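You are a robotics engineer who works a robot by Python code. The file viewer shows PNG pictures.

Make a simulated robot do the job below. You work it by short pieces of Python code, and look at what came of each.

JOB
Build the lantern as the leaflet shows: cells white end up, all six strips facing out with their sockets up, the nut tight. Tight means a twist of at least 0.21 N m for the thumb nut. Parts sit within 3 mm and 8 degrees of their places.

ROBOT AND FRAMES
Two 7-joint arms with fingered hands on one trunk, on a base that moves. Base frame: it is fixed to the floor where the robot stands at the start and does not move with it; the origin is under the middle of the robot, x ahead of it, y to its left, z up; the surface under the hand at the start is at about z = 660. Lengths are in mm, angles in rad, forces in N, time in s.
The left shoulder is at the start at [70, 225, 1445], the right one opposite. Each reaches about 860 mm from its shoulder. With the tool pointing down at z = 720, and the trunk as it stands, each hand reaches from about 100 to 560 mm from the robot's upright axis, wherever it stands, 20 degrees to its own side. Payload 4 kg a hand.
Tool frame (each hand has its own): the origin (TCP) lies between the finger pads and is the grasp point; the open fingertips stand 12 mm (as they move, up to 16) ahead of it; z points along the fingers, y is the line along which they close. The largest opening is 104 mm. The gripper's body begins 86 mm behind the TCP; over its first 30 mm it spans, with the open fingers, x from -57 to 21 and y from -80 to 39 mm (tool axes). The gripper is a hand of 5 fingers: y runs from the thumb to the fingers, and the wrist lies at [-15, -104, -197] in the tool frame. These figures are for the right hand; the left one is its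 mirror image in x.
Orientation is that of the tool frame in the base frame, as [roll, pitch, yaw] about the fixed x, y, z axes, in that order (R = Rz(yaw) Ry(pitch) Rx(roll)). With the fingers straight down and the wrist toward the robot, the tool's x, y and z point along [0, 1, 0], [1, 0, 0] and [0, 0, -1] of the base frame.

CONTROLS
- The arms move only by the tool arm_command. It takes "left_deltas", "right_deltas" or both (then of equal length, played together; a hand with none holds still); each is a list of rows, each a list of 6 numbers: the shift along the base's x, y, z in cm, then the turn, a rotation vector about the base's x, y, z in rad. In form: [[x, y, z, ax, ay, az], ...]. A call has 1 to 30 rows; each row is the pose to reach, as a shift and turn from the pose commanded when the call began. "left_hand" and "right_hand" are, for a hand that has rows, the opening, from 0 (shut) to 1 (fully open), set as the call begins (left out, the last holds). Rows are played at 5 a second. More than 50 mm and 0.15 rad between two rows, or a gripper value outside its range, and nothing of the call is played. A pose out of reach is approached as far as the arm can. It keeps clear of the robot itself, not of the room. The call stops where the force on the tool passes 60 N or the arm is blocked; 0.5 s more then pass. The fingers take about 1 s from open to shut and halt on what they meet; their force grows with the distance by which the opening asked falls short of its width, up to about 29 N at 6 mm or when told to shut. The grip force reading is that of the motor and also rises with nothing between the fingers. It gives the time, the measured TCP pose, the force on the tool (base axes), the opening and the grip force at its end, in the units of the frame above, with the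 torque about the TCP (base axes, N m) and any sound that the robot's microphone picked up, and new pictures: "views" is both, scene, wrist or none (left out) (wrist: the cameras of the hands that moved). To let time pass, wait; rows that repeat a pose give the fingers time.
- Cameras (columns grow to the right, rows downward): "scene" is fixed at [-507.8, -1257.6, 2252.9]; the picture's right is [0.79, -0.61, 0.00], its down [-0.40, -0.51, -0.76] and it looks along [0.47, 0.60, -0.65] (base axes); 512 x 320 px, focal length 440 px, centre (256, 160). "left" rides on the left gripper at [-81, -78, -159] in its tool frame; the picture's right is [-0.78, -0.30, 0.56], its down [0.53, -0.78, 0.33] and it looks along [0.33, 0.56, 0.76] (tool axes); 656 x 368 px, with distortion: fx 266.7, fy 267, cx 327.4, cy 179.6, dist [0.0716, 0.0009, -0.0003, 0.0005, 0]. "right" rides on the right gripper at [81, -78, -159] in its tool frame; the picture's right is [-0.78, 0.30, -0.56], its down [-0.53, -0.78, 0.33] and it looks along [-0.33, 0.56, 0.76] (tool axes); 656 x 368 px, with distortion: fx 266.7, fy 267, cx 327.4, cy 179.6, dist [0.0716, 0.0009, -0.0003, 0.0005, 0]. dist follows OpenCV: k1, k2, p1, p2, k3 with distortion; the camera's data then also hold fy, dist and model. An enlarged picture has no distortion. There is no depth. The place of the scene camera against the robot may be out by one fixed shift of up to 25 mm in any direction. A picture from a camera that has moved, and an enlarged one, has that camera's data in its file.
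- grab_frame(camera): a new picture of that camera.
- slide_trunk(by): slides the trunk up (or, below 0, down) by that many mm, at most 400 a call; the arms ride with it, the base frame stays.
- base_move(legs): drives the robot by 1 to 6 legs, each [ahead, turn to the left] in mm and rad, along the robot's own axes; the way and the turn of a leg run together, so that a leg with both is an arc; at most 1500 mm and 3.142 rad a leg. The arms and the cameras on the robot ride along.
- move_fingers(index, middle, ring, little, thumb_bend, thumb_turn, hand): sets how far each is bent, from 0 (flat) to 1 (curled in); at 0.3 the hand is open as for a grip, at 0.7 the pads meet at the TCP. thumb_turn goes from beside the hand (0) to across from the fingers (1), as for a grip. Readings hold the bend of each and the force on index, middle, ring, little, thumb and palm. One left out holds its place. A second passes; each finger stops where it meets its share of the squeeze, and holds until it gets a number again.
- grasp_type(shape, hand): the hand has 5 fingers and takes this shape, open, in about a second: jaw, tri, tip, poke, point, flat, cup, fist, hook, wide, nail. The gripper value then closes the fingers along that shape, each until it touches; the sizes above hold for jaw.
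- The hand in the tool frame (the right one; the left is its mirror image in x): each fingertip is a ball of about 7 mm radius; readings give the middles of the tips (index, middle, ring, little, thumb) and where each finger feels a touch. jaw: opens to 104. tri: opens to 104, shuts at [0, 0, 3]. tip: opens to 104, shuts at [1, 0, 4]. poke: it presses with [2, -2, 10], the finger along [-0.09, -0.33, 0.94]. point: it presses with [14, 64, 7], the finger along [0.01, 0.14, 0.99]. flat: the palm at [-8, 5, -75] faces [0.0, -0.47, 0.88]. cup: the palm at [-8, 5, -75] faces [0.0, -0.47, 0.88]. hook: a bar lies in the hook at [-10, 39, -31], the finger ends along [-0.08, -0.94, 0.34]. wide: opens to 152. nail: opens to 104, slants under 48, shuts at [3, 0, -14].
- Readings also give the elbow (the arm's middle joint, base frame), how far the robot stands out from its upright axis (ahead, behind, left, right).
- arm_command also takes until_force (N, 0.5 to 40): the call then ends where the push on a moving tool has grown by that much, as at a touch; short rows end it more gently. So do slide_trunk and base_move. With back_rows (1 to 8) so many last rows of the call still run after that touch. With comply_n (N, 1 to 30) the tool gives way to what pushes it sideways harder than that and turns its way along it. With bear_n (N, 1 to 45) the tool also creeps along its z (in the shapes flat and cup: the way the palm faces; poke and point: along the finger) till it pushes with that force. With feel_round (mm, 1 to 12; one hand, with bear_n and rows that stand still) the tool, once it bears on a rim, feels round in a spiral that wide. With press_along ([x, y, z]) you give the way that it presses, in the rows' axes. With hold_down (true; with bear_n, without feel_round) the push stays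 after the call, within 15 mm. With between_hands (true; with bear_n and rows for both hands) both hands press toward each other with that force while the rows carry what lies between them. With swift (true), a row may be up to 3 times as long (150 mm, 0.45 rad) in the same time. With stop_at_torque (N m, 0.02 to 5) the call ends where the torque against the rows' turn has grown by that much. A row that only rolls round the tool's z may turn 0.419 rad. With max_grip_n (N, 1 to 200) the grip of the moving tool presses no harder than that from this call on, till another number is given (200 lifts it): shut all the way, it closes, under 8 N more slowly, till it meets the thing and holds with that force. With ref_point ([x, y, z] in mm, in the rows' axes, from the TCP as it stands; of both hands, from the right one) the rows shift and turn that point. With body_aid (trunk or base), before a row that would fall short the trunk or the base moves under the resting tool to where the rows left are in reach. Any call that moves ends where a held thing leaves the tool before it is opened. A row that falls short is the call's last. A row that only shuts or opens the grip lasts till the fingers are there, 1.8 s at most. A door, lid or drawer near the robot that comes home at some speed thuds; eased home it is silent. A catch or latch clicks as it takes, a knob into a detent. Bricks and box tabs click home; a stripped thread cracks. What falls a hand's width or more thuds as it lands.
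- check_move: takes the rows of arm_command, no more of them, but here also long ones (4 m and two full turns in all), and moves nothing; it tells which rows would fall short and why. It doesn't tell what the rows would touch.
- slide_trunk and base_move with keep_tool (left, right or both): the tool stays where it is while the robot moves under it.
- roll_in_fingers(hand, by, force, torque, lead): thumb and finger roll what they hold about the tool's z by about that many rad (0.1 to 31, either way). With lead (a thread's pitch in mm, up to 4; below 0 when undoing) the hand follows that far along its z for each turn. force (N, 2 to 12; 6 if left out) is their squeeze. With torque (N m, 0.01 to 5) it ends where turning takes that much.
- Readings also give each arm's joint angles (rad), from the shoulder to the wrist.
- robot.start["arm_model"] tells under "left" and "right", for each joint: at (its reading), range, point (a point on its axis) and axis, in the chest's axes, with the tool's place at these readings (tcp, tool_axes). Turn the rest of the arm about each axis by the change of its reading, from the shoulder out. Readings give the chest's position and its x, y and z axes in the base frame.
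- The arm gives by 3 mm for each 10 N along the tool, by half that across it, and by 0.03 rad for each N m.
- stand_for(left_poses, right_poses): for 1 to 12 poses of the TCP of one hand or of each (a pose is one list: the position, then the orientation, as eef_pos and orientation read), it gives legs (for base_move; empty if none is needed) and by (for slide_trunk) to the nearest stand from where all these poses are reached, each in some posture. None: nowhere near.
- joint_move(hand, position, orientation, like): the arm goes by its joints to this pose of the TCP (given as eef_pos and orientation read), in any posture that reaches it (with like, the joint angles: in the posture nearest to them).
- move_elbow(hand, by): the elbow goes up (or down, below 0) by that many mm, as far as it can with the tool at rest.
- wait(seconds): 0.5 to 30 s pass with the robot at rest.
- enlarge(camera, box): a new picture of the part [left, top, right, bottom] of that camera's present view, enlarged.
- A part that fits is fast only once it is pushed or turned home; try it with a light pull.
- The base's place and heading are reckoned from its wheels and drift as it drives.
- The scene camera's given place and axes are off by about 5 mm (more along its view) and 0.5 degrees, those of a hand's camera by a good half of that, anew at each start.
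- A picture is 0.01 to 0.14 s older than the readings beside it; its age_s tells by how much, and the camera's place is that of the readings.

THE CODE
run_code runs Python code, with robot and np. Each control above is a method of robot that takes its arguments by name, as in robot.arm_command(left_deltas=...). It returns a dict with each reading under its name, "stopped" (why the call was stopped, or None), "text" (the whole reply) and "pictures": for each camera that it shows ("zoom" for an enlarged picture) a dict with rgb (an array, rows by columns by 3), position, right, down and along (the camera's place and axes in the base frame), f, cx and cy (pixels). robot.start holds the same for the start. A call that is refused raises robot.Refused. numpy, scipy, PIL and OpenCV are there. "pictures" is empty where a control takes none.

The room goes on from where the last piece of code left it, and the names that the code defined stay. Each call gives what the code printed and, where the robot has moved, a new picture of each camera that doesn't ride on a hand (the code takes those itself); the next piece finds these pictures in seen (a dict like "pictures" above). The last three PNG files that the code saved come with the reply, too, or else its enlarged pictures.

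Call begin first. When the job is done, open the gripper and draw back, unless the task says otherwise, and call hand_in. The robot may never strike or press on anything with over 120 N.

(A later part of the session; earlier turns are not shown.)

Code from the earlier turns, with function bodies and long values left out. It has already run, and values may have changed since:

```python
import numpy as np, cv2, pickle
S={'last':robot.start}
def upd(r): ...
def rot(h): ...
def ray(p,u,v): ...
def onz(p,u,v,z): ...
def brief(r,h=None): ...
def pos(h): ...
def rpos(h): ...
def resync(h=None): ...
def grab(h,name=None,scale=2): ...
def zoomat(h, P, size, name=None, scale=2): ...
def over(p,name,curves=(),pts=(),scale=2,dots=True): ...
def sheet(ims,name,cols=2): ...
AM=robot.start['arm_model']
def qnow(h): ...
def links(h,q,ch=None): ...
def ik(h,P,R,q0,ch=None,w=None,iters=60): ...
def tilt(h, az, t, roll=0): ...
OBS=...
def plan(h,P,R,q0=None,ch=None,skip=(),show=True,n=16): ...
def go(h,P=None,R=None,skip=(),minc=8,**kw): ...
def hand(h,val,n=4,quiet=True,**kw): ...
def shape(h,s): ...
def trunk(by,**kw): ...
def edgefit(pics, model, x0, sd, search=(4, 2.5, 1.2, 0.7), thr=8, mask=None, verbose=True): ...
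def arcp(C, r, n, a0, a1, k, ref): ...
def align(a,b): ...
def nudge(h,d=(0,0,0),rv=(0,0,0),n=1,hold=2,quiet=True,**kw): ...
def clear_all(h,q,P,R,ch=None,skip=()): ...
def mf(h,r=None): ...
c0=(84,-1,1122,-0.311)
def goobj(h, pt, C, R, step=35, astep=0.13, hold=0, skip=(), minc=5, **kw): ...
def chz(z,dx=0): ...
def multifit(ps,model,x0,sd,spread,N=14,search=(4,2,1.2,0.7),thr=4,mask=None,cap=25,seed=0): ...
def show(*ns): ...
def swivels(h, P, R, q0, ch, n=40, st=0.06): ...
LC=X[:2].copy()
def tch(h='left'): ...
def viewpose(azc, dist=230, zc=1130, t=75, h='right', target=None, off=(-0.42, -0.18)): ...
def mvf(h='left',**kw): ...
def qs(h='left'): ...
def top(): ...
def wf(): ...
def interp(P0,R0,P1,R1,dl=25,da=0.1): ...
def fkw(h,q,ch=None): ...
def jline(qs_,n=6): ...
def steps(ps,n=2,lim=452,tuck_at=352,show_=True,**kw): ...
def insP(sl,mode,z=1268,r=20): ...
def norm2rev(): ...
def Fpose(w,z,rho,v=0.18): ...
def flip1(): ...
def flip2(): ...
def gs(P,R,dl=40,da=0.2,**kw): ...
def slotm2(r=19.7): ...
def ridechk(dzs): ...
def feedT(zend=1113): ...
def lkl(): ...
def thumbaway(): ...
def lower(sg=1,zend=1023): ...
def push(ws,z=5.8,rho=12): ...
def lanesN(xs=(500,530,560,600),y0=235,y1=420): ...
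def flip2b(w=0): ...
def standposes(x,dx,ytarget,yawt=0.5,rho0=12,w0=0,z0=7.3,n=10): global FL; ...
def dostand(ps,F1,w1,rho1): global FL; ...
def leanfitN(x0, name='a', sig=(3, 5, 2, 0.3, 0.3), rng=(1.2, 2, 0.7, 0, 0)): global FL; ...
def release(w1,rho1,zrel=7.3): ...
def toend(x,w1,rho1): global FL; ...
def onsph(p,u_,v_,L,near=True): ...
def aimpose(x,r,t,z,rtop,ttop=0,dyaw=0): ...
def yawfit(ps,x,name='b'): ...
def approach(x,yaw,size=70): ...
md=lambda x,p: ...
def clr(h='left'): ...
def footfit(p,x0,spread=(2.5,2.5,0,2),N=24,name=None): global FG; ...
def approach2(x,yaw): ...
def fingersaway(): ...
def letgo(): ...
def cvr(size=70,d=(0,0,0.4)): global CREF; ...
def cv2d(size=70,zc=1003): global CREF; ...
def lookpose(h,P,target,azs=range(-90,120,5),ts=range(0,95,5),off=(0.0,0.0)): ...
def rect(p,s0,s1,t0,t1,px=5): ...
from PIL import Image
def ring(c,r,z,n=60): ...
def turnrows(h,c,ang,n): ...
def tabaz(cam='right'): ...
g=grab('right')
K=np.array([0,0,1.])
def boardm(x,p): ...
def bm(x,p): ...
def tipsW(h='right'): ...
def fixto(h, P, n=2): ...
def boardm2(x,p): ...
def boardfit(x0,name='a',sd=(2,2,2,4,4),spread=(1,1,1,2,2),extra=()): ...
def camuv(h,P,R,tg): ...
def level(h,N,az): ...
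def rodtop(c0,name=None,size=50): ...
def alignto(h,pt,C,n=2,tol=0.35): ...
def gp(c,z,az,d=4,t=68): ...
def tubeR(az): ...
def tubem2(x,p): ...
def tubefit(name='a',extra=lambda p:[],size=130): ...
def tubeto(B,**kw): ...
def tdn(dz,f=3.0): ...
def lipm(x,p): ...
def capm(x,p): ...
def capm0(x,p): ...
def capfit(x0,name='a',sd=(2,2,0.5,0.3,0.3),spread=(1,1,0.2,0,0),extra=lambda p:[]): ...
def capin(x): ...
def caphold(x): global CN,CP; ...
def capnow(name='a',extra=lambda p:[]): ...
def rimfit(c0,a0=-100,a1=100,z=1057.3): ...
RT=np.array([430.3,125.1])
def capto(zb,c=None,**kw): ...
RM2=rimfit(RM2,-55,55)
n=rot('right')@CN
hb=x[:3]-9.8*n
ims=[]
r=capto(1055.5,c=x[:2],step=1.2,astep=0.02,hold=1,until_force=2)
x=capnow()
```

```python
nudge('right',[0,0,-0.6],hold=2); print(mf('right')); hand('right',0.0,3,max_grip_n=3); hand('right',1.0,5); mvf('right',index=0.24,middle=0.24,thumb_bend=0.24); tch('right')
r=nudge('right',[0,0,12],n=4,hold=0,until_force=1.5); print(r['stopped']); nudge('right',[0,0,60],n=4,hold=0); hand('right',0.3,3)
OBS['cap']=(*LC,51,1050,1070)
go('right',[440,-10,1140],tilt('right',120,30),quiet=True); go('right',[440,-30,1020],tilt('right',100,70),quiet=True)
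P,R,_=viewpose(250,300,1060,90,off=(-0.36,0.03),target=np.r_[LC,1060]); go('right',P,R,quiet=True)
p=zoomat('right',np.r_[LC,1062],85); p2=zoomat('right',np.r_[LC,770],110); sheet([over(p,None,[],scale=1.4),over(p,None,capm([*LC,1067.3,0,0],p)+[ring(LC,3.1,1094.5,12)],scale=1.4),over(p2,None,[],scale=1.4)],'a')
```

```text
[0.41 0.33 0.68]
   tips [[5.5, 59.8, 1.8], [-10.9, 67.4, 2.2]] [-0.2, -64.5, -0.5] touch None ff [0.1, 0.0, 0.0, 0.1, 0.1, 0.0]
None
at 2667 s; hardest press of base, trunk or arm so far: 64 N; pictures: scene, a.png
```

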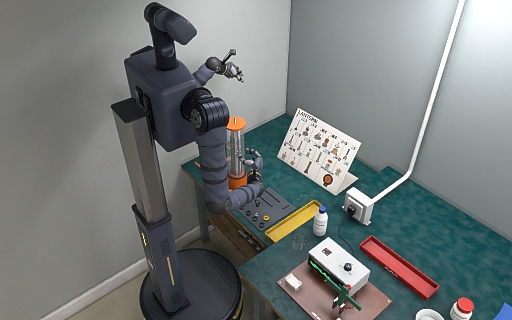

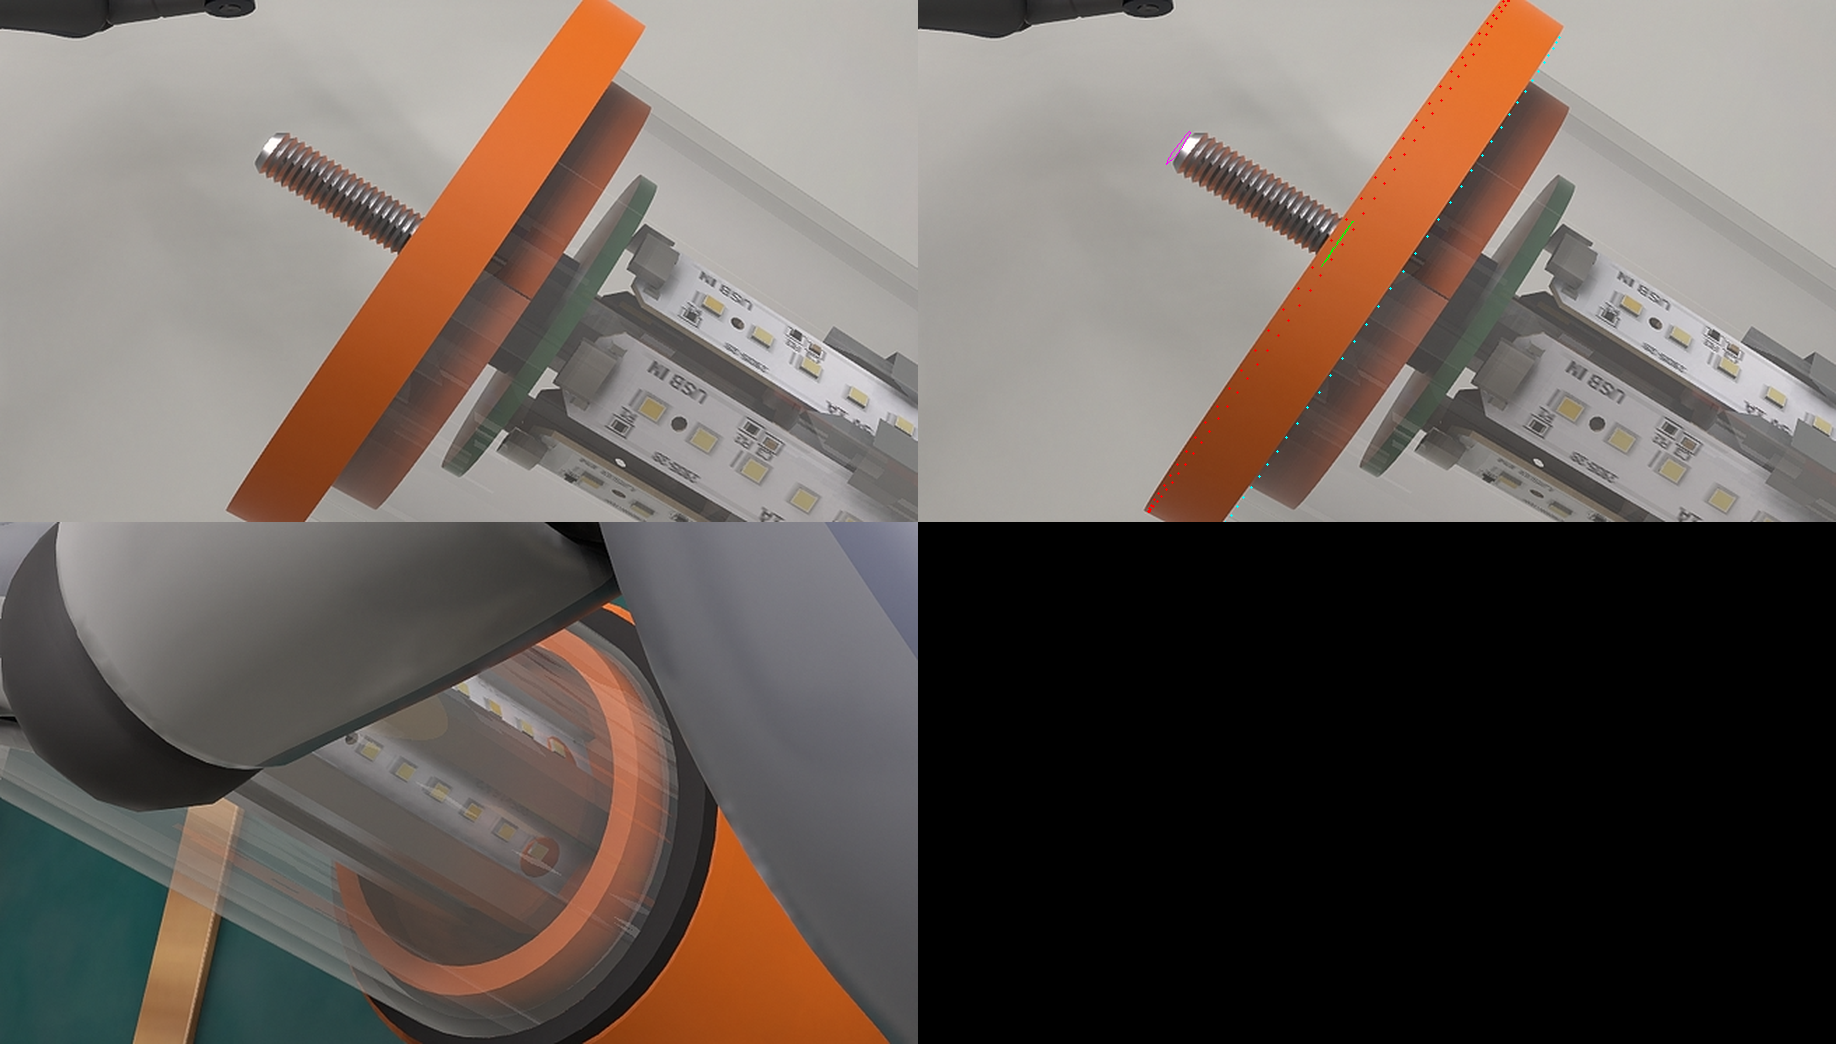

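```python
go('right',[430,-70,900],tilt('right',100,30),quiet=True); shape('right','nail'); hand('right',0.25,4); trunk(-110); tch('right'); print(S['last']['right_fingertips'],S['last']['right_gripper_opening'] if 'right_gripper_opening' in S['last'] else [k for k in S['last'] if 'right' in k])
R=tilt('right',100,0); go('right',[390,-100,720],R,quiet=True); qs('right')
g=grab('right'); w1_=zoomat('right',[384,-99,668],50)
def washm(x,p):
    n=np.array([x[3]/100,x[4]/100,1]); n/=np.linalg.norm(n); c=np.array(x[:3]); return [arcp(c,WR,n,0,355,40,p['position']),arcp(c,WH,n,0,350,30,p['position'])]
def washm0(x,p): c=np.r_[x[:2],667.6]; return [arcp(c,x[2],K,0,355,40,p['position']),arcp(c,x[3],K,0,350,30,p['position'])]
xw=multifit([w1_],washm0,[384,-99,8,4.2],(3,3,0.5,0.3),(2,2,0,0),N=16,search=(2,1,0.5),thr=10)
sheet([over(g,None,[],scale=1.4),over(w1_,None,washm0(xw,w1_),scale=1.4)],'a')
```

```text
left pos [ 611.2  320.6 1042.2] rpy [179.7  40.2 152.1] F [0.3, 0.2, -0.1] T [0.0, -0.01, -0.01] gap 32.3 ff [0.1, 0.0, 0.0, 0.0, 0.0, 0.1]
right pos [429.4 -71.6 790.7] rpy [179.9 -30.1 100.1] F [0.7, 0.3, -0.7] T [0.03, 0.0, 0.02] gap 26.2 ff [0.0, 0.0, 0.1, 0.0, 0.0, 0.0]
   chest [27.4, -0.5, 1332.6] [-828.0, 112.0]
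   tips [[2.0, 19.6, -14.3], [-9.2, -4.0, -47.6]] [2.3, -20.4, -14.6] touch None ff [0.0, 0.0, 0.1, 0.0, 0.0, 0.0]
[[2.0, 19.6, -14.3], [-9.2, -4.0, -47.6], [-25.3, -7.6, -54.9], [-36.2, -8.5, -62.0], [2.3, -20.4, -14.6]] ['right_eef_pos', 'right_orientation', 'right_ft_force', 'right_wrist_torque', 'right_finger_gap', 'right_finger_force', 'right_shape', 'right_bend', 'right_finger forces', 'right_fingertips', 'right_joint angles', 'right_elbow']
Traceback (most recent call last):
  File "code586", line 2, in <module>
    R=tilt('right',100,0); go('right',[390,-100,720],R,quiet=True); qs('right')
                           ~~^^^^^^^^^^^^^^^^^^^^^^^^^^^^^^^^^^^^^
RuntimeError: NOT IN REACH: right hand would fall short: row 3, 4, 5 (row 3: joint 3, 5 at its end (1 is at the shoulder); short by 6.0 mm and 0.052 rad; another posture of the arm reaches the last pose; with body_aid the robot looks for a place from which the rows are in reach)
right fingertips at the last pose, as now bent (base frame): [[409.0, -95.0, 734.0], [387.0, -109.0, 767.0], [387.0, -126.0, 775.0], [388.0, -137.0, 782.0], [368.0, -102.0, 735.0]]
at 2674 s; hardest press of base, trunk or arm so far: 64 N; pictures: scene
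```

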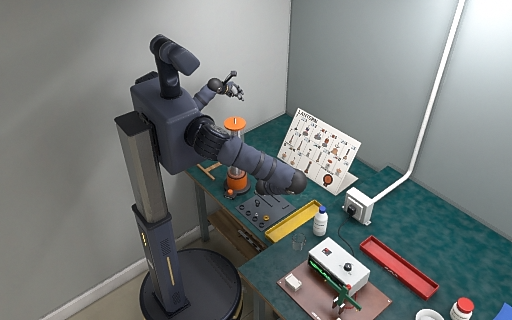

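```python
qs('right'); q=np.array(S['last']['right_joint angles']); ch=chz(S['last']['chest position'][2]); print(np.round(AM['right']['range'],2).tolist())
for qq in swivels('right',rpos('right'),rot('right'),q,ch,n=70)[::6]: print(qq.round(2),links('right',qq,ch)[1].round(),{k:round(v) for k,v in clear_all('right',qq,rpos('right'),rot('right'),ch).items() if v<70})
qq,e=ik('right',np.array([390,-100,720.]),R,np.array([0.1,0.3,-0.7,1.3,-0.2,-0.6,0.9]),ch); print(qq.round(2),e)
```

```text
[308.2, -418.4, 1173.1] [0.962, 0.672, -2.107, 1.691, 2.655, 0.518, -0.616] out 397.0
[[-1.15, 2.97], [-0.4, 2.57], [-2.57, 2.57], [0.03, 2.51], [-2.86, 2.86], [-2.01, 2.01], [-3.0, 3.0]]
[ 1.21  0.48 -2.51  1.69  2.52  0.68 -0.16] [ 369. -370. 1213.] {}
[ 1.09  0.6  -2.31  1.69  2.57  0.59 -0.39] [ 340. -400. 1191.] {}
[ 0.96  0.68 -2.11  1.69  2.65  0.52 -0.62] [ 310. -419. 1171.] {}
[ 0.82  0.72 -1.91  1.69  2.76  0.47 -0.85] [ 282. -431. 1151.] {}
[-0.11  0.38 -0.77  1.63 -0.3  -0.8   0.85] 7.261523871032047e-07
at 2674 s; hardest press of base, trunk or arm so far: 64 N; pictures: none, as the robot has not moved
```

```python
Pf=np.array([450,-190,960.]); Rf=tilt('right',110,25); go('right',Pf,Rf,quiet=True); qs('right')
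q=np.array(S['last']['right_joint angles']); qt,e=ik('right',Pf,Rf,np.array([0.4,0.6,-1.2,1.9,-0.1,-0.7,1.3]),ch); print(qt.round(2),e)
ms=[]
for s_ in np.linspace(0,1,11):
    qq=q+(qt-q)*s_; P_,R_=fkw('right',qq,ch)[:2] if True else None
    ms.append((np.round(P_).tolist(),round(min(clear_all('right',qq,P_,R_,ch).values()))))
print(ms)
```

```text
Traceback (most recent call last):
  File "code588", line 1, in <module>
    Pf=np.array([450,-190,960.]); Rf=tilt('right',110,25); go('right',Pf,Rf,quiet=True); qs('right')
                                                           ~~^^^^^^^^^^^^^^^^^^^^^^^^^^
RuntimeError: NOT IN REACH: right hand would fall short: row 6 (row 6: joint 3, 5 at its end (1 is at the shoulder); short by 20.0 mm and 0.017 rad; another posture of the arm reaches the last pose; with body_aid the robot looks for a place from which the rows are in reach)
right fingertips at the last pose, as now bent (base frame): [[470.0, -187.0, 974.0], [455.0, -218.0, 999.0], [458.0, -235.0, 999.0], [462.0, -248.0, 1001.0], [431.0, -201.0, 975.0]]
at 2674 s; hardest press of base, trunk or arm so far: 64 N; pictures: scene
```

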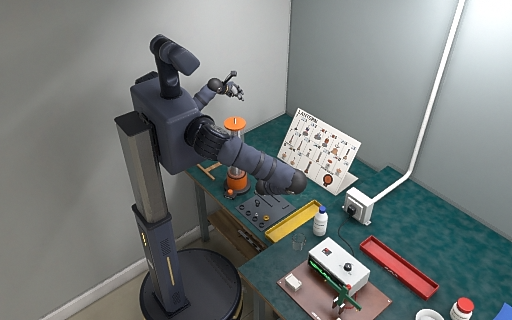

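```python
top(); Pf=np.array([450,-150,920.]); Rf=tilt('right',110,45); go('right',Pf,Rf,quiet=True); qs('right'); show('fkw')
ch=chz(S['last']['chest position'][2]); q=np.array(S['last']['right_joint angles']); Pt=np.array([450,-150,940.]); Rt=tilt('right',110,20); qt,e=ik('right',Pt,Rt,np.array([0.4,0.5,-1.3,1.7,0.0,-0.5,1.2]),ch); print(qt.round(2),e)
```

```text
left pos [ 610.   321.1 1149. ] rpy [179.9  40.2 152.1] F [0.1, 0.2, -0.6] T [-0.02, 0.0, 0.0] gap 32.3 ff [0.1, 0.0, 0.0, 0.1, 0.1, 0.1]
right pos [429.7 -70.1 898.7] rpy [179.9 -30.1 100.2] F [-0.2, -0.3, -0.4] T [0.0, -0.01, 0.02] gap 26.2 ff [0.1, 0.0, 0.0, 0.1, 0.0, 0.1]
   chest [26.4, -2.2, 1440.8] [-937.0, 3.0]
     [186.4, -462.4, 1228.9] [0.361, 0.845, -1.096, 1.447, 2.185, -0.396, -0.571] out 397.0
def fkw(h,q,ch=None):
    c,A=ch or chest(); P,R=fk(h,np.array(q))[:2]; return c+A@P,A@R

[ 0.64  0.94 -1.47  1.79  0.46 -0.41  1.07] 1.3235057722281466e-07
at 2678 s; hardest press of base, trunk or arm so far: 64 N; pictures: scene
```

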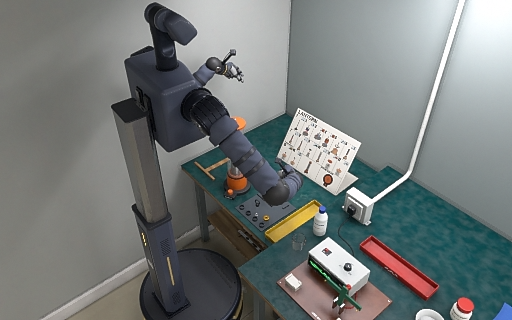

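```python
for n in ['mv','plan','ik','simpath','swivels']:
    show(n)
print(robot.start['arm_model']['right'])
qs('right'); qs('left')
```

```text
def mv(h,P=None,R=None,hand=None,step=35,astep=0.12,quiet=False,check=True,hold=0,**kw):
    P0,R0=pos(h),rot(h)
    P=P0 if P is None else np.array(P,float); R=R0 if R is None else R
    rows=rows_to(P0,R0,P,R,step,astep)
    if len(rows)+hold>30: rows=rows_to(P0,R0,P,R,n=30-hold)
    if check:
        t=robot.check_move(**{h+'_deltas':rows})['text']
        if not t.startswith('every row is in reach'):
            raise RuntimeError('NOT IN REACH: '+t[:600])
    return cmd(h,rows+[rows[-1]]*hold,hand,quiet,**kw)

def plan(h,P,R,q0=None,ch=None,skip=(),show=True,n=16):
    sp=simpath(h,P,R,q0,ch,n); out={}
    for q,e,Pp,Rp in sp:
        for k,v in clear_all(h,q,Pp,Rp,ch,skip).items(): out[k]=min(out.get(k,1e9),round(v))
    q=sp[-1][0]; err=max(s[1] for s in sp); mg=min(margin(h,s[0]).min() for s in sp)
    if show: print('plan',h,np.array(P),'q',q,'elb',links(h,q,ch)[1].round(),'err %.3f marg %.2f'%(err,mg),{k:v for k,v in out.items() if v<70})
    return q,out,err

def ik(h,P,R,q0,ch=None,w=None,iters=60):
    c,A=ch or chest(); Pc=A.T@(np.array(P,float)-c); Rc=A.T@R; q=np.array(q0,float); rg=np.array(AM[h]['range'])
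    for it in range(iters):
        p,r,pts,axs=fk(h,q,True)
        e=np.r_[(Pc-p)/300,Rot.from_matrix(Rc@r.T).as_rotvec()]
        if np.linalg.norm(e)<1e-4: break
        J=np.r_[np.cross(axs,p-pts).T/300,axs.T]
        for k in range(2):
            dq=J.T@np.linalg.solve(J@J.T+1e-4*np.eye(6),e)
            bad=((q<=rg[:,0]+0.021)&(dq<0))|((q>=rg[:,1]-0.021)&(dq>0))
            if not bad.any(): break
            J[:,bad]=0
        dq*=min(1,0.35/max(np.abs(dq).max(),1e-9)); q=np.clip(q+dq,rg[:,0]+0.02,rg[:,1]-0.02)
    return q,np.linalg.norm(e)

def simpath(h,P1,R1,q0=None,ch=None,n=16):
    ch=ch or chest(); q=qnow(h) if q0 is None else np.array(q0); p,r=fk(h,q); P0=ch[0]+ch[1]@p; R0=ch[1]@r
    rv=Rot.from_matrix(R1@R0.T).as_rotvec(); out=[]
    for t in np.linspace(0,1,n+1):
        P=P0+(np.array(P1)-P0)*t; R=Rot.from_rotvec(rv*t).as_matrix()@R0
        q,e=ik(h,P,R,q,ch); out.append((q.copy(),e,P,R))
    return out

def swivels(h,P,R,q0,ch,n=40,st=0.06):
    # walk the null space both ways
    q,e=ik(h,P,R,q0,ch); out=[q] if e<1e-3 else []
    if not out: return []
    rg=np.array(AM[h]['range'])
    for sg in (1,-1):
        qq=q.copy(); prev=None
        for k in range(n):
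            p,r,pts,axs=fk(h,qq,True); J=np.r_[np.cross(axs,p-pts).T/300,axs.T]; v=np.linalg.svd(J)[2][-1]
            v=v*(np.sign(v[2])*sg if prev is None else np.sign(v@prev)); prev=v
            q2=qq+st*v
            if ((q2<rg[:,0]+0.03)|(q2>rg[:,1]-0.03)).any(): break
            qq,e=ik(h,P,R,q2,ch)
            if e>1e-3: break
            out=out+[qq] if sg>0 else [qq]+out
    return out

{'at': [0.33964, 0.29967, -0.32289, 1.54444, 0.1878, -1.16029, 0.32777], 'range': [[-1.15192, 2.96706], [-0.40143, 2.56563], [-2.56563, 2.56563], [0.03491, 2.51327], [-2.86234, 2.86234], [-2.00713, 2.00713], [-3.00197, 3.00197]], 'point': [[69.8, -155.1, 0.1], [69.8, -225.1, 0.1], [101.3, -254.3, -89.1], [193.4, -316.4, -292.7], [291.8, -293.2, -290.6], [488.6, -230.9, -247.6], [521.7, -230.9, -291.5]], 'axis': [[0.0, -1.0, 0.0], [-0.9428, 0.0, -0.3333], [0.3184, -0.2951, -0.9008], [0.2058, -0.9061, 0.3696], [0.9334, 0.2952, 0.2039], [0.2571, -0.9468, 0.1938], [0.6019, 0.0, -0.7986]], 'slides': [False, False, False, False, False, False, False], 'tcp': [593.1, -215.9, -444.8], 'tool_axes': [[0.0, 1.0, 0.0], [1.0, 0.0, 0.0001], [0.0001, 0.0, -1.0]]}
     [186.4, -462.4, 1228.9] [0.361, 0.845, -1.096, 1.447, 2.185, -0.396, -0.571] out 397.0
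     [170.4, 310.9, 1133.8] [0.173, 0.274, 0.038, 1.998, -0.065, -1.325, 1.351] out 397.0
at 2678 s; hardest press of base, trunk or arm so far: 64 N; pictures: none, as the robot has not moved
```

```python
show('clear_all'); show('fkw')
Pt=np.array([450,-150,940.]); Rt=tilt('right',110,20)
qt,e=ik('right',Pt,Rt,[0.64,0.94,-1.47,1.79,0.46,-0.41,1.07]); print(qt,e)
q0=qnow('right')
for t in np.linspace(0,1,9):
    q=q0+(qt-q0)*t
    P,R=fkw('right',q)
    print(round(t,2),P.round(),R[:,2].round(2),{k:round(v) for k,v in clear_all('right',q,P,R,None,()).items() if v<150})
plan('right',Pt,Rt)
```

```text
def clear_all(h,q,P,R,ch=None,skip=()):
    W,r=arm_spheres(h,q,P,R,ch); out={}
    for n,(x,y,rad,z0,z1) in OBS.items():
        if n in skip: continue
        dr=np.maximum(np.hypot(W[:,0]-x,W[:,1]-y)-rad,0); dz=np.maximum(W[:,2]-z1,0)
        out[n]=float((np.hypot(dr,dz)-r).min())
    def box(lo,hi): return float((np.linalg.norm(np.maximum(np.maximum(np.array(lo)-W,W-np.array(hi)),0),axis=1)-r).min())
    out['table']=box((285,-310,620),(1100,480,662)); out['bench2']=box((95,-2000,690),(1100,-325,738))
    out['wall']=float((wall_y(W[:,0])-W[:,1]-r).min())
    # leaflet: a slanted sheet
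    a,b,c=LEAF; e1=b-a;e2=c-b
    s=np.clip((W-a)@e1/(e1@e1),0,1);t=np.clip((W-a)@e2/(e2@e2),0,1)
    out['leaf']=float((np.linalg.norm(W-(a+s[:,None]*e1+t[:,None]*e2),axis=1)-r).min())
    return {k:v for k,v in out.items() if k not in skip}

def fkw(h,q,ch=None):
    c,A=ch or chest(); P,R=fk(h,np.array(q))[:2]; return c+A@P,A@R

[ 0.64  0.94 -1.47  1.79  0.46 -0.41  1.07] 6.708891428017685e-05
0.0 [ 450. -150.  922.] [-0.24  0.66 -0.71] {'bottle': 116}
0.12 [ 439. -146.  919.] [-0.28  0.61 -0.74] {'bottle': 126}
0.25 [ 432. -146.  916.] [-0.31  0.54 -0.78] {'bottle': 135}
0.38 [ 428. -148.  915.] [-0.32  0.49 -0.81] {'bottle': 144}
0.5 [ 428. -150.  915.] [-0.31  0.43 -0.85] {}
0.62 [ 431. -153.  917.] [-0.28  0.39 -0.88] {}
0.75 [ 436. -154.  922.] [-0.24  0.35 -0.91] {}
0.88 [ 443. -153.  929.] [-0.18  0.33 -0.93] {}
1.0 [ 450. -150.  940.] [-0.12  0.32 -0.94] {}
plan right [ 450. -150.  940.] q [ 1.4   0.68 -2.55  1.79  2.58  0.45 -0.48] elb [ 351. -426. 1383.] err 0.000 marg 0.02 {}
at 2678 s; hardest press of base, trunk or arm so far: 64 N; pictures: none, as the robot has not moved
```

```python
from scipy.spatial.transform import Rotation as Rot
r=upd(robot.joint_move(hand='right',position=[float(x) for x in Pt],orientation=[float(x) for x in Rot.from_matrix(Rt).as_euler('xyz')],like=[float(x) for x in qt]))
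resync(); brief(r,'right'); qs('right'); print(r['chest position'])
```

```text
right pos [ 449.5 -148.9  939.7] rpy [-179.9  -20.2  109.8] F [-0.6, 0.4, 0.2] T [-0.01, 0.03, -0.01] gap 26.2 ff [0.0, 0.0, 0.0, 0.1, 0.0, 0.0]
     [217.1, -480.5, 1271.4] [0.597, 0.935, -1.408, 1.792, 0.494, -0.421, 1.018] out 397.0
[26.2, -1.1, 1442.4]
at 2680 s; hardest press of base, trunk or arm so far: 64 N; pictures: scene
```

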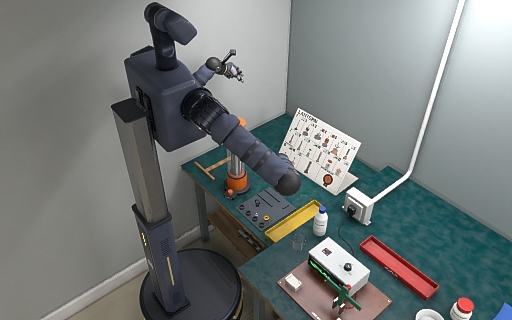

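```python
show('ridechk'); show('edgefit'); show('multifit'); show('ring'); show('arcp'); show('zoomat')
ridechk(-110)
```

```text
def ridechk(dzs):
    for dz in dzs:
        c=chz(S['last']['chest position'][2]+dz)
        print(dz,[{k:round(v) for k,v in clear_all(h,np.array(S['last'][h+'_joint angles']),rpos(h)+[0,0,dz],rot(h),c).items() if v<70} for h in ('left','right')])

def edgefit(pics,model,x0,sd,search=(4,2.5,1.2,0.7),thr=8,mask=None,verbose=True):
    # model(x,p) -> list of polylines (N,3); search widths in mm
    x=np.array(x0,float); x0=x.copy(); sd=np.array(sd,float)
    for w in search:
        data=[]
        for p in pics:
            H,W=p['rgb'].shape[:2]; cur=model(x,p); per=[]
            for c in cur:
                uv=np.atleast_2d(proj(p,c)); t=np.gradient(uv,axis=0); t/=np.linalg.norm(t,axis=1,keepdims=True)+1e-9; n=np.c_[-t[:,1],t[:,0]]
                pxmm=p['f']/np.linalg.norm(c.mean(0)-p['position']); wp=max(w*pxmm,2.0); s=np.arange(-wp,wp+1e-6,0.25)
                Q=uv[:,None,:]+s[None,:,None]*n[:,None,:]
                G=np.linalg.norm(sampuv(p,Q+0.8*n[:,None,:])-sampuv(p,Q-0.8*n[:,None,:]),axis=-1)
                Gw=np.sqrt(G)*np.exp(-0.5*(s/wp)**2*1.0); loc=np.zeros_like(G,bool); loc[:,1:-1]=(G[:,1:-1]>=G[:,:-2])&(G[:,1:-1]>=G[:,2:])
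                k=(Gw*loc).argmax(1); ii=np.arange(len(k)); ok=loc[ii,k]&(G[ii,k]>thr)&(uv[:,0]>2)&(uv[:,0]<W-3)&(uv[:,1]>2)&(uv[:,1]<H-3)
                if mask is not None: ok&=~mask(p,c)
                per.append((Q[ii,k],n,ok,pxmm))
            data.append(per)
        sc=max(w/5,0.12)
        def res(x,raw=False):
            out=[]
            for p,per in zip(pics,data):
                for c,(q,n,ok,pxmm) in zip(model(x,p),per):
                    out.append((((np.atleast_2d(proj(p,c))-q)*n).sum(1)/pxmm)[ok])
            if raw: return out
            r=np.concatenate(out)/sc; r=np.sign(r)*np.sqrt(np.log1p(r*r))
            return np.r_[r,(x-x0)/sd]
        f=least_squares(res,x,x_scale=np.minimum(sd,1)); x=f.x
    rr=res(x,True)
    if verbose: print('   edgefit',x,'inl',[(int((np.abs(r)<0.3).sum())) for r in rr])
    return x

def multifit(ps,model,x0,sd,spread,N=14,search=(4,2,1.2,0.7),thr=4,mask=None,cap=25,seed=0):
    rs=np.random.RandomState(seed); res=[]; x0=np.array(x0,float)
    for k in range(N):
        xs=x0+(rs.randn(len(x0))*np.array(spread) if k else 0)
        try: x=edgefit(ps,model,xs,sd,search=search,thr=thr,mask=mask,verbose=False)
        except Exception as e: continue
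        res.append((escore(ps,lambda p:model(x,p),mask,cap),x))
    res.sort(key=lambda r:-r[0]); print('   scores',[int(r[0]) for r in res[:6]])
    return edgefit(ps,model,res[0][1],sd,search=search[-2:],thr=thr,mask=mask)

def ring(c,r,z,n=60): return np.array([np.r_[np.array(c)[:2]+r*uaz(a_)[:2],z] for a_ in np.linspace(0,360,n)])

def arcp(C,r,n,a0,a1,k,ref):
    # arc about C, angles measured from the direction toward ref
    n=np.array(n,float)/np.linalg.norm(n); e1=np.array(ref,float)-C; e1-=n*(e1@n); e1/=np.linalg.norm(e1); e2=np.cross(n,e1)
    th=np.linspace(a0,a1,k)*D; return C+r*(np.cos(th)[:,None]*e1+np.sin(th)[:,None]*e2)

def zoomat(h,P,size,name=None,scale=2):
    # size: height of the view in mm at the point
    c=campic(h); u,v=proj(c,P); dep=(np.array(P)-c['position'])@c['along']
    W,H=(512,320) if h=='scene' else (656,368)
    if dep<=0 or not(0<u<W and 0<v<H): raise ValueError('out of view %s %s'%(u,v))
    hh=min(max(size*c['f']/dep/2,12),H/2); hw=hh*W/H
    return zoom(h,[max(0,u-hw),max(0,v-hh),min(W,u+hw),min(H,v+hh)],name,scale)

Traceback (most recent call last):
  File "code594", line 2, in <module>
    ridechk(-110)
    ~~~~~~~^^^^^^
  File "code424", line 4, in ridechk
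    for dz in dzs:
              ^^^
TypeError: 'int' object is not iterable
at 2680 s; hardest press of base, trunk or arm so far: 64 N; pictures: none, as the robot has not moved
```

```python
ridechk([-110])
trunk(-110)
Rw=tilt('right',100,0)
plan('right',[390,-100,735],Rw)
go('right',[400,-120,790],Rw)
go('right',[390,-100,735],Rw,hold=2)
WC=np.array([384,-99,667.6])
ims=[]
p=grab('right'); ims.append(Image.fromarray(p['rgb']))
pz=zoomat('right',WC,45)
ims.append(Image.fromarray(pz['rgb']))
sheet(ims,'w.png')
```

```text
-110 [{'wall': 68}, {}]
left pos [ 610.2  320.8 1040.5] rpy [179.7  40.2 152.1] F [0.9, 0.2, 0.7] T [-0.03, 0.03, -0.04] gap 32.3 ff [0.1, 0.1, 0.0, 0.0, 0.1, 0.0]
right pos [ 450.8 -151.4  830.4] rpy [-180.   -20.2  109.8] F [0.1, 0.5, 0.1] T [0.02, 0.01, 0.0] gap 26.2 ff [0.0, 0.0, 0.0, 0.1, 0.1, 0.0]
   chest [27.3, -2.1, 1331.1] [-827.0, 113.0]
plan right [ 390 -100  735] q [ 0.24  0.58 -1.28  1.7  -0.25 -0.95  1.31] elb [ 169. -392. 1054.] err 0.000 marg 0.70 {}
right pos [ 399.8 -118.8  789.5] rpy [179.7   0.1 100.2] F [0.2, -0.1, 0.1] T [0.0, 0.0, 0.03] gap 26.2 ff [0.0, 0.0, 0.0, 0.0, 0.1, 0.0]
    elbow [179.7, -422.7, 1077.9] pred [ 184. -425. 1081.] q [ 0.3   0.7  -1.29  1.89 -0.14 -1.04  1.27] {}
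right pos [390.2 -99.5 734.2] rpy [-179.8    0.3  100.3] F [-0.2, 0.2, 0.1] T [0.0, 0.0, 0.0] gap 26.2 ff [0.0, 0.0, 0.1, 0.0, 0.0, 0.0]
    elbow [175.3, -389.9, 1056.6] pred [ 174. -394. 1056.] q [ 0.26  0.58 -1.32  1.7  -0.25 -0.96  1.32] {}
at 2684 s; hardest press of base, trunk or arm so far: 64 N; pictures: scene, w.png.png
```

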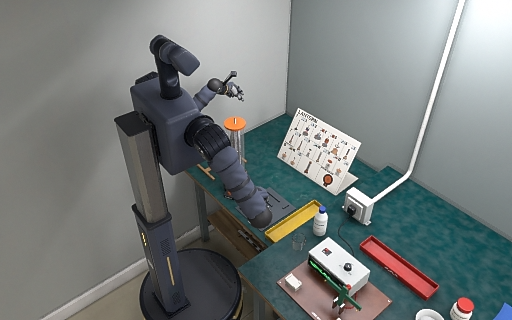

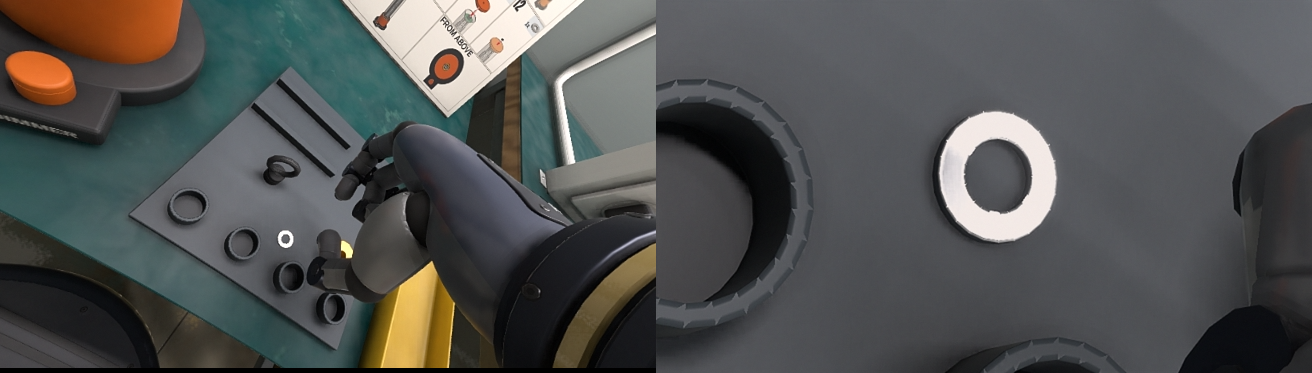

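```python
def washm(x,p): return [ring(x[:2],x[3],x[2],40),ring(x[:2],x[4],x[2],30)]
c0=onz(pz,(997-656,177),667.6); print(c0)
pzs=[pz]
x=edgefit([pz],washm,[c0[0],c0[1],667.6,8,4.2],[3,3,0.01,1,1]); print(x)
for nm,uv,z in [('cup1',(187,205),674),('cup2',(241,243),674),('cup3',(288,276),674),('cup4',(331,308),674),('eye',(272,176),670)]:
    print(nm,onz(p,uv,z))
go('right',[390,-100,735],tilt('right',150,0),hold=2)
p2=grab('right'); pz2=zoomat('right',[x[0],x[1],667.6],45); pzs.append(pz2)
x2=edgefit([pz2],washm,x,[3,3,0.01,1,1]); print(x2)
x3=edgefit(pzs,washm,x,[3,3,3,1,1]); print(x3)
sheet([Image.fromarray(p2['rgb']),over(pz2,None,washm(x3,pz2),1)],'w')
print(tipsW('right'))
```

```text
Traceback (most recent call last):
  File "code596", line 2, in <module>
    c0=onz(pz,(997-656,177),667.6); print(c0)
TypeError: onz() missing 1 required positional argument: 'z'
at 2684 s; hardest press of base, trunk or arm so far: 64 N; pictures: none, as the robot has not moved
```

```python
c0=onz(pz,997-656,177,667.6); print(c0)
pzs=[pz]
x=edgefit([pz],washm,[c0[0],c0[1],667.6,8,4.2],[3,3,0.01,1,1],search=(1.5,1,0.6)); print(x)
for nm,uv,z in [('cup1',(187,205),674),('cup2',(241,243),674),('cup3',(288,276),674),('cup4',(331,308),674),('eye',(272,176),670)]:
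    print(nm,onz(p,*uv,z))
go('right',[390,-100,735],tilt('right',150,0),hold=2)
p2=grab('right'); pz2=zoomat('right',[x[0],x[1],667.6],45); pzs.append(pz2)
x2=edgefit([pz2],washm,x,[3,3,0.01,1,1],search=(2.5,1.5,1,0.6)); print(x2)
x3=edgefit(pzs,washm,x,[3,3,3,1,1],search=(1.5,1,0.6)); print(x3)
sheet([Image.fromarray(p2['rgb']),over(pz2,None,washm(x3,pz2),scale=1)],'w')
print(tipsW('right'))
```

```text
[385.99 -99.85 667.6 ]
   edgefit [386.24 -99.87 667.6    7.81   4.51] inl [40, 30]
[386.24 -99.87 667.6    7.81   4.51]
cup1 [355.44 -18.93 674.  ]
cup2 [357.27 -68.61 674.  ]
cup3 [ 359.7  -117.85  674.  ]
cup4 [ 361.43 -168.85  674.  ]
eye [425.21 -53.29 670.  ]
right pos [390.9 -99.8 735.5] rpy [-180.    -0.1  150. ] F [0.9, -0.2, -0.1] T [0.01, 0.02, 0.0] gap 26.2 ff [0.0, 0.0, 0.0, 0.0, 0.0, 0.0]
    elbow [274.6, -422.2, 1131.7] pred [ 275. -423. 1132.] q [ 0.75  0.69 -1.83  1.6   0.25 -0.32  0.67] {}
   edgefit [385.69 -99.68 667.6    6.08   6.08] inl [24, 17]
[385.69 -99.68 667.6    6.08   6.08]
   edgefit [ 387.4  -100.67  664.9     7.9     4.57] inl [40, 30, 12, 11]
[ 387.4  -100.67  664.9     7.9     4.57]
[[ 398.99  -81.85  749.81]
 [ 396.94 -107.93  783.08]
 [ 409.09 -119.11  790.35]
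 [ 418.09 -125.34  797.42]
 [ 378.73 -116.34  750.1 ]]
at 2686 s; hardest press of base, trunk or arm so far: 64 N; pictures: scene, w.png
```

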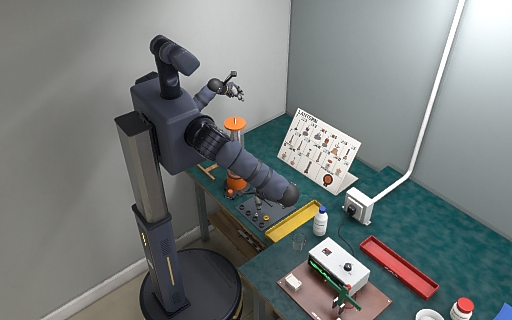

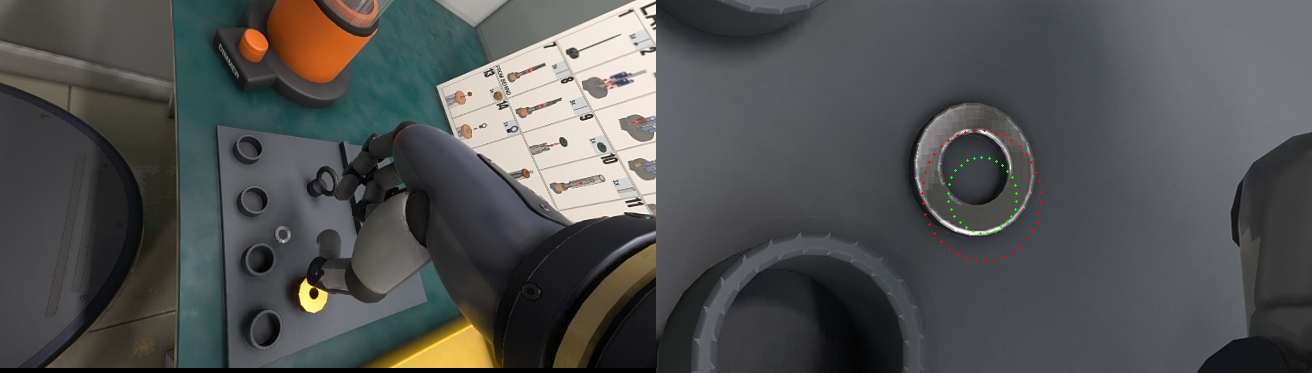

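```python
def tri2(obs):
    A=np.zeros((3,3));b=np.zeros(3)
    for p_,u,v in obs:
        o,d=ray(p_,u,v); d=d/np.linalg.norm(d); M=np.eye(3)-np.outer(d,d); A+=M; b+=M@o
    X=np.linalg.solve(A,b)
    return X,[np.linalg.norm(np.cross(X-ray(p_,u,v)[0],ray(p_,u,v)[1]/np.linalg.norm(ray(p_,u,v)[1]))) for p_,u,v in obs]
print(tri2([(pz,341,177),(pz2,319,167)]))
for z in (666,667.6,669,671): print(z,onz(pz,341,177,z),onz(pz2,319,167,z))
print(pz['position'],pz2['position'])
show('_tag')
pz2b=zoomat('right',[x[0],x[1],667.6],45)
for z in (666,667.6,669,671): print(z,onz(pz2b,319,167,z))
print(pz2b['position'])
sheet([pz2b['rgb']],'w',cols=1)
```

```text
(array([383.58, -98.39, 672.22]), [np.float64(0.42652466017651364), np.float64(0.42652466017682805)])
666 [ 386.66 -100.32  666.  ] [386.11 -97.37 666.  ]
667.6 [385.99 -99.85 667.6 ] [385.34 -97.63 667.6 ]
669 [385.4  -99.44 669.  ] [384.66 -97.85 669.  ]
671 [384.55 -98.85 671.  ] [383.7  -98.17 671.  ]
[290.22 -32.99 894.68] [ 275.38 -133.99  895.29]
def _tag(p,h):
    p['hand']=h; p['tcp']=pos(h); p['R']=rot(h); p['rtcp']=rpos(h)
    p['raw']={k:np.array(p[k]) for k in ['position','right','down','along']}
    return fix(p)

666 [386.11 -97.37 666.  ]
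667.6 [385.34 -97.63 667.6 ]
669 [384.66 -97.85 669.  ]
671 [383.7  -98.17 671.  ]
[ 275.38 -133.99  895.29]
at 2686 s; hardest press of base, trunk or arm so far: 64 N; pictures: w.png
```

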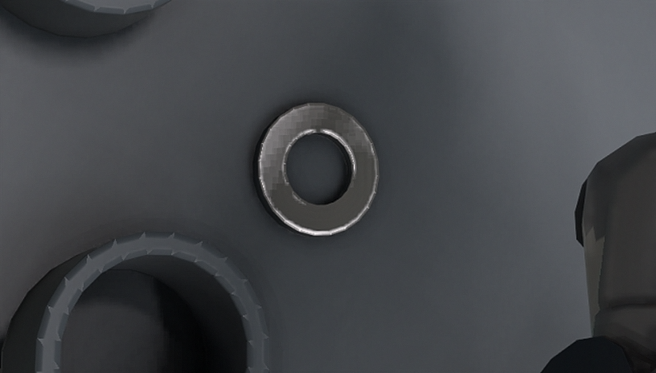

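```python
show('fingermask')
ims=[]
pe2=zoomat('right',[405,-50,685],70); pn2=zoomat('right',[403,-152,678],60)
go('right',[400,-90,750],tilt('right',100,0),hold=2)
pe1=zoomat('right',[405,-50,685],70); p1=grab('right')
sheet([pe2['rgb'],pe1['rgb'],pn2['rgb'],p1['rgb']],'w')
```

```text
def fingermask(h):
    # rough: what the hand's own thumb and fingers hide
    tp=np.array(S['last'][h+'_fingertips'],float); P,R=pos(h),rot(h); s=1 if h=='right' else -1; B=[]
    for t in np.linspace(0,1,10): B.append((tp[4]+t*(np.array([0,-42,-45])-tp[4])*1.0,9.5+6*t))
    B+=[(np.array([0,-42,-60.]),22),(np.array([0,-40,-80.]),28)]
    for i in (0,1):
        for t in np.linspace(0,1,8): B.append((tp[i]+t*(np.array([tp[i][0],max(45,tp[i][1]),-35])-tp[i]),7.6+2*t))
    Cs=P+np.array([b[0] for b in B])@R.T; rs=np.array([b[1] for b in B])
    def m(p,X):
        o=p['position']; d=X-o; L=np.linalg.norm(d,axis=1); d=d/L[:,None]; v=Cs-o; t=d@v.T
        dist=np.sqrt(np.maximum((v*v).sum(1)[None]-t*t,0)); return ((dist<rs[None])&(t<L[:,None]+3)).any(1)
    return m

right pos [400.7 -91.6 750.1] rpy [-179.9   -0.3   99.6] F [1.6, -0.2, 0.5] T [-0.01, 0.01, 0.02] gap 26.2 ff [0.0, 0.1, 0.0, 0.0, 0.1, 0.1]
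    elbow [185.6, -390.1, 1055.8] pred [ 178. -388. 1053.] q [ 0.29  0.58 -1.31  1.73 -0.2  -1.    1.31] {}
at 2689 s; hardest press of base, trunk or arm so far: 64 N; pictures: scene, w.png
```

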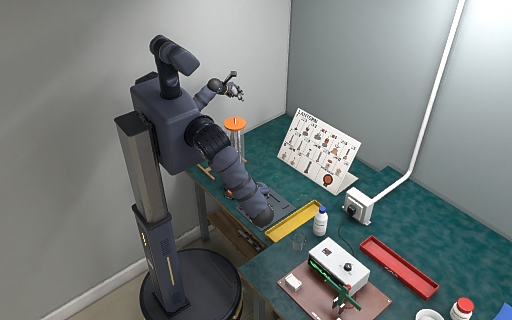

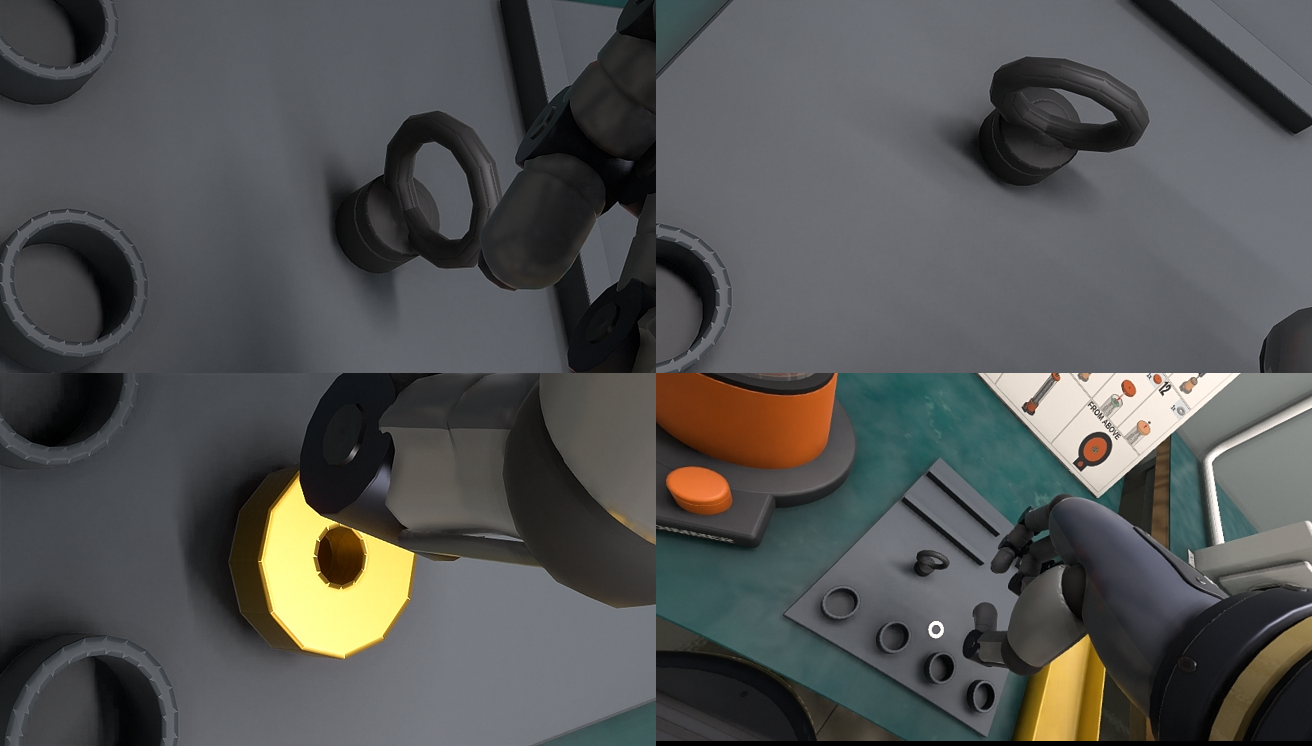

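```python
print('collar top',tri2([(pe2,402,216),(pe1,382,128)]))
print('ring c',tri2([(pe2,442,189),(pe1,414,104)]))
print('nut hole',onz(pn2,340,557-373,681.3))
for z in (666,): print(onz(pe2,380,230,z),onz(pe1,369,146,z))
def cupm(x,p): return [ring(x[:2],x[3],x[2],40),ring(x[:2],x[4],x[2],40)]
print(edgefit([pe2,pe1],cupm,[357.3,-68.6,674,14,11.5],[3,3,4,2,2],search=(3,2,1,0.6)))
```

```text
collar top (array([425.82, -52.35, 678.07]), [np.float64(0.07084203668503349), np.float64(0.07084203668521907)])
ring c (array([425.23, -52.3 , 694.08]), [np.float64(0.4272317783428799), np.float64(0.4272317783428643)])
nut hole [ 403.23 -150.98  681.3 ]
[428.09 -51.28 666.  ] [427.16 -54.03 666.  ]
   edgefit [357.54 -67.8  674.19  11.92  11.73] inl [27, 24, 0, 0]
[357.54 -67.8  674.19  11.92  11.73]
at 2689 s; hardest press of base, trunk or arm so far: 64 N; pictures: none, as the robot has not moved
```

```python
WC=np.array([385.7,-98.8,667.6]); EYE=np.array([425.6,-52.3,678.]); NUT=np.array([403.2,-151,681.3])
q=qnow('right')
for az in (70,40,20,5,0):
    q,out,err=plan('right',[386,-99,735],tilt('right',az,0),q0=q)
q,out,err=plan('right',[386,-99,658],tilt('right',0,0),q0=q,skip=('table',))
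print(OBS)
```

```text
plan right [386 -99 735] q [ 0.15  0.41 -1.18  1.65 -0.37 -1.32  1.64] elb [ 149. -342. 1025.] err 0.000 marg 0.69 {'cap': 67}
plan right [386 -99 735] q [ 0.1   0.21 -1.03  1.52 -0.42 -1.6   1.91] elb [ 139. -279. 1007.] err 0.000 marg 0.41 {'tube': 39, 'core': 56, 'strips': 57, 'board': 54, 'cap': 33}
plan right [386 -99 735] q [ 0.1   0.08 -0.91  1.4  -0.43 -1.74  2.1 ] elb [ 141. -237. 1003.] err 0.000 marg 0.27 {'tube': 38, 'core': 55, 'strips': 56, 'board': 53, 'cap': 32}
plan right [386 -99 735] q [ 0.11 -0.01 -0.8   1.31 -0.42 -1.82  2.25] elb [ 147. -209. 1004.] err 0.000 marg 0.19 {'tube': 39, 'core': 56, 'strips': 57, 'board': 54, 'cap': 33}
plan right [386 -99 735] q [ 0.12 -0.04 -0.77  1.28 -0.42 -1.84  2.3 ] elb [ 150. -200. 1006.] err 0.000 marg 0.17 {'tube': 33, 'core': 50, 'strips': 51, 'board': 48, 'cap': 27}
plan right [386 -99 658] q [ 0.19 -0.12 -0.76  0.88 -0.41 -1.57  2.42] elb [ 173. -174. 1013.] err 0.000 marg 0.17 {'tube': 33, 'cells': 67, 'core': 50, 'strips': 51, 'board': 48, 'cap': 27}
{'rod': (np.float64(430.0), np.float64(124.5), 8, 660, 1096), 'tube': (np.float64(430.0), np.float64(124.5), 45, 660, 1058), 'bottle': (510, -412, 40, 660, 900), 'glass': (335, -400, 40, 660, 830), 'base': (np.float64(430.0), np.float64(124.5), 72, 660, 683), 'cells': (np.float64(430.0), np.float64(124.5), 50, 660, 766), 'core': (np.float64(430.0), np.float64(124.5), 28, 660, 1043), 'tab': (np.float64(360.03042342884834), np.float64(85.71523038029304), 34, 660, 705), 'strips': (np.float64(429.95), np.float64(124.3), 27, 660, 1043), 'board': (np.float64(429.95), np.float64(124.3), 30, 1040, 1056), 'cap': (np.float64(430.0), np.float64(124.5), 51, 1050, 1070)}
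at 2689 s; hardest press of base, trunk or arm so far: 64 N; pictures: none, as the robot has not moved
```

```python
Rw=tilt('right',72,0)
go('right',[386,-99,735],Rw)
def tipmid(h='right'):
    t=np.array(S['last'][h+'_fingertips'],float); return (t[0]+t[4])/2
tm=tipmid(); print(tm)
def hover_tip(C,zc,R): # tips' middle over C at tip-centre height zc
    return np.array([C[0],C[1],zc])-R@tipmid()
go('right',hover_tip(WC,695,Rw),Rw,skip=('table',),hold=3)
p=grab('right'); pz=zoomat('right',[WC[0],WC[1],675],80)
x=edgefit([pz],washm,[WC[0],WC[1],667.6,7.9,4.5],[3,3,0.01,.3,.3],search=(2.5,1.5,1,0.6)); print(x)
T=tipsW('right'); print(T[[0,4]], pos('right'), rpos('right'))
sheet([p['rgb'],over(pz,None,washm(x,pz),pts=[T[0],T[4]],scale=1)],'w')
```

```text
right pos [384.9 -98.6 735.1] rpy [179.9   0.1  72.2] F [-0.9, 0.5, -0.1] T [0.01, 0.0, -0.04] gap 26.2 ff [0.0, 0.0, 0.0, 0.0, 0.0, 0.0]
    elbow [148.4, -346.6, 1028.9] pred [ 151. -346. 1027.] q [ 0.15  0.42 -1.19  1.65 -0.37 -1.29  1.62] {}
[  2.15  -0.4  -14.45]
right pos [ 385.9 -101.8  680.8] rpy [180.    0.2  71.8] F [-1.3, -1.0, -0.2] T [0.01, -0.01, -0.03] gap 26.2 ff [0.1, 0.0, 0.0, 0.0, 0.0, 0.0]
    elbow [152.5, -324.1, 1022.2] pred [ 150. -326. 1020.] q [ 0.15  0.36 -1.21  1.42 -0.42 -1.15  1.71] {}
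   edgefit [384.63 -98.36 667.6    7.77   4.46] inl [36, 30]
[384.63 -98.36 667.6    7.77   4.46]
[[ 405.15 -105.96  695.11]
 [ 367.24  -93.22  695.38]] [ 385.48 -101.07  680.58] [ 385.9 -101.8  680.8]
at 2691 s; hardest press of base, trunk or arm so far: 64 N; pictures: scene, w.png
```

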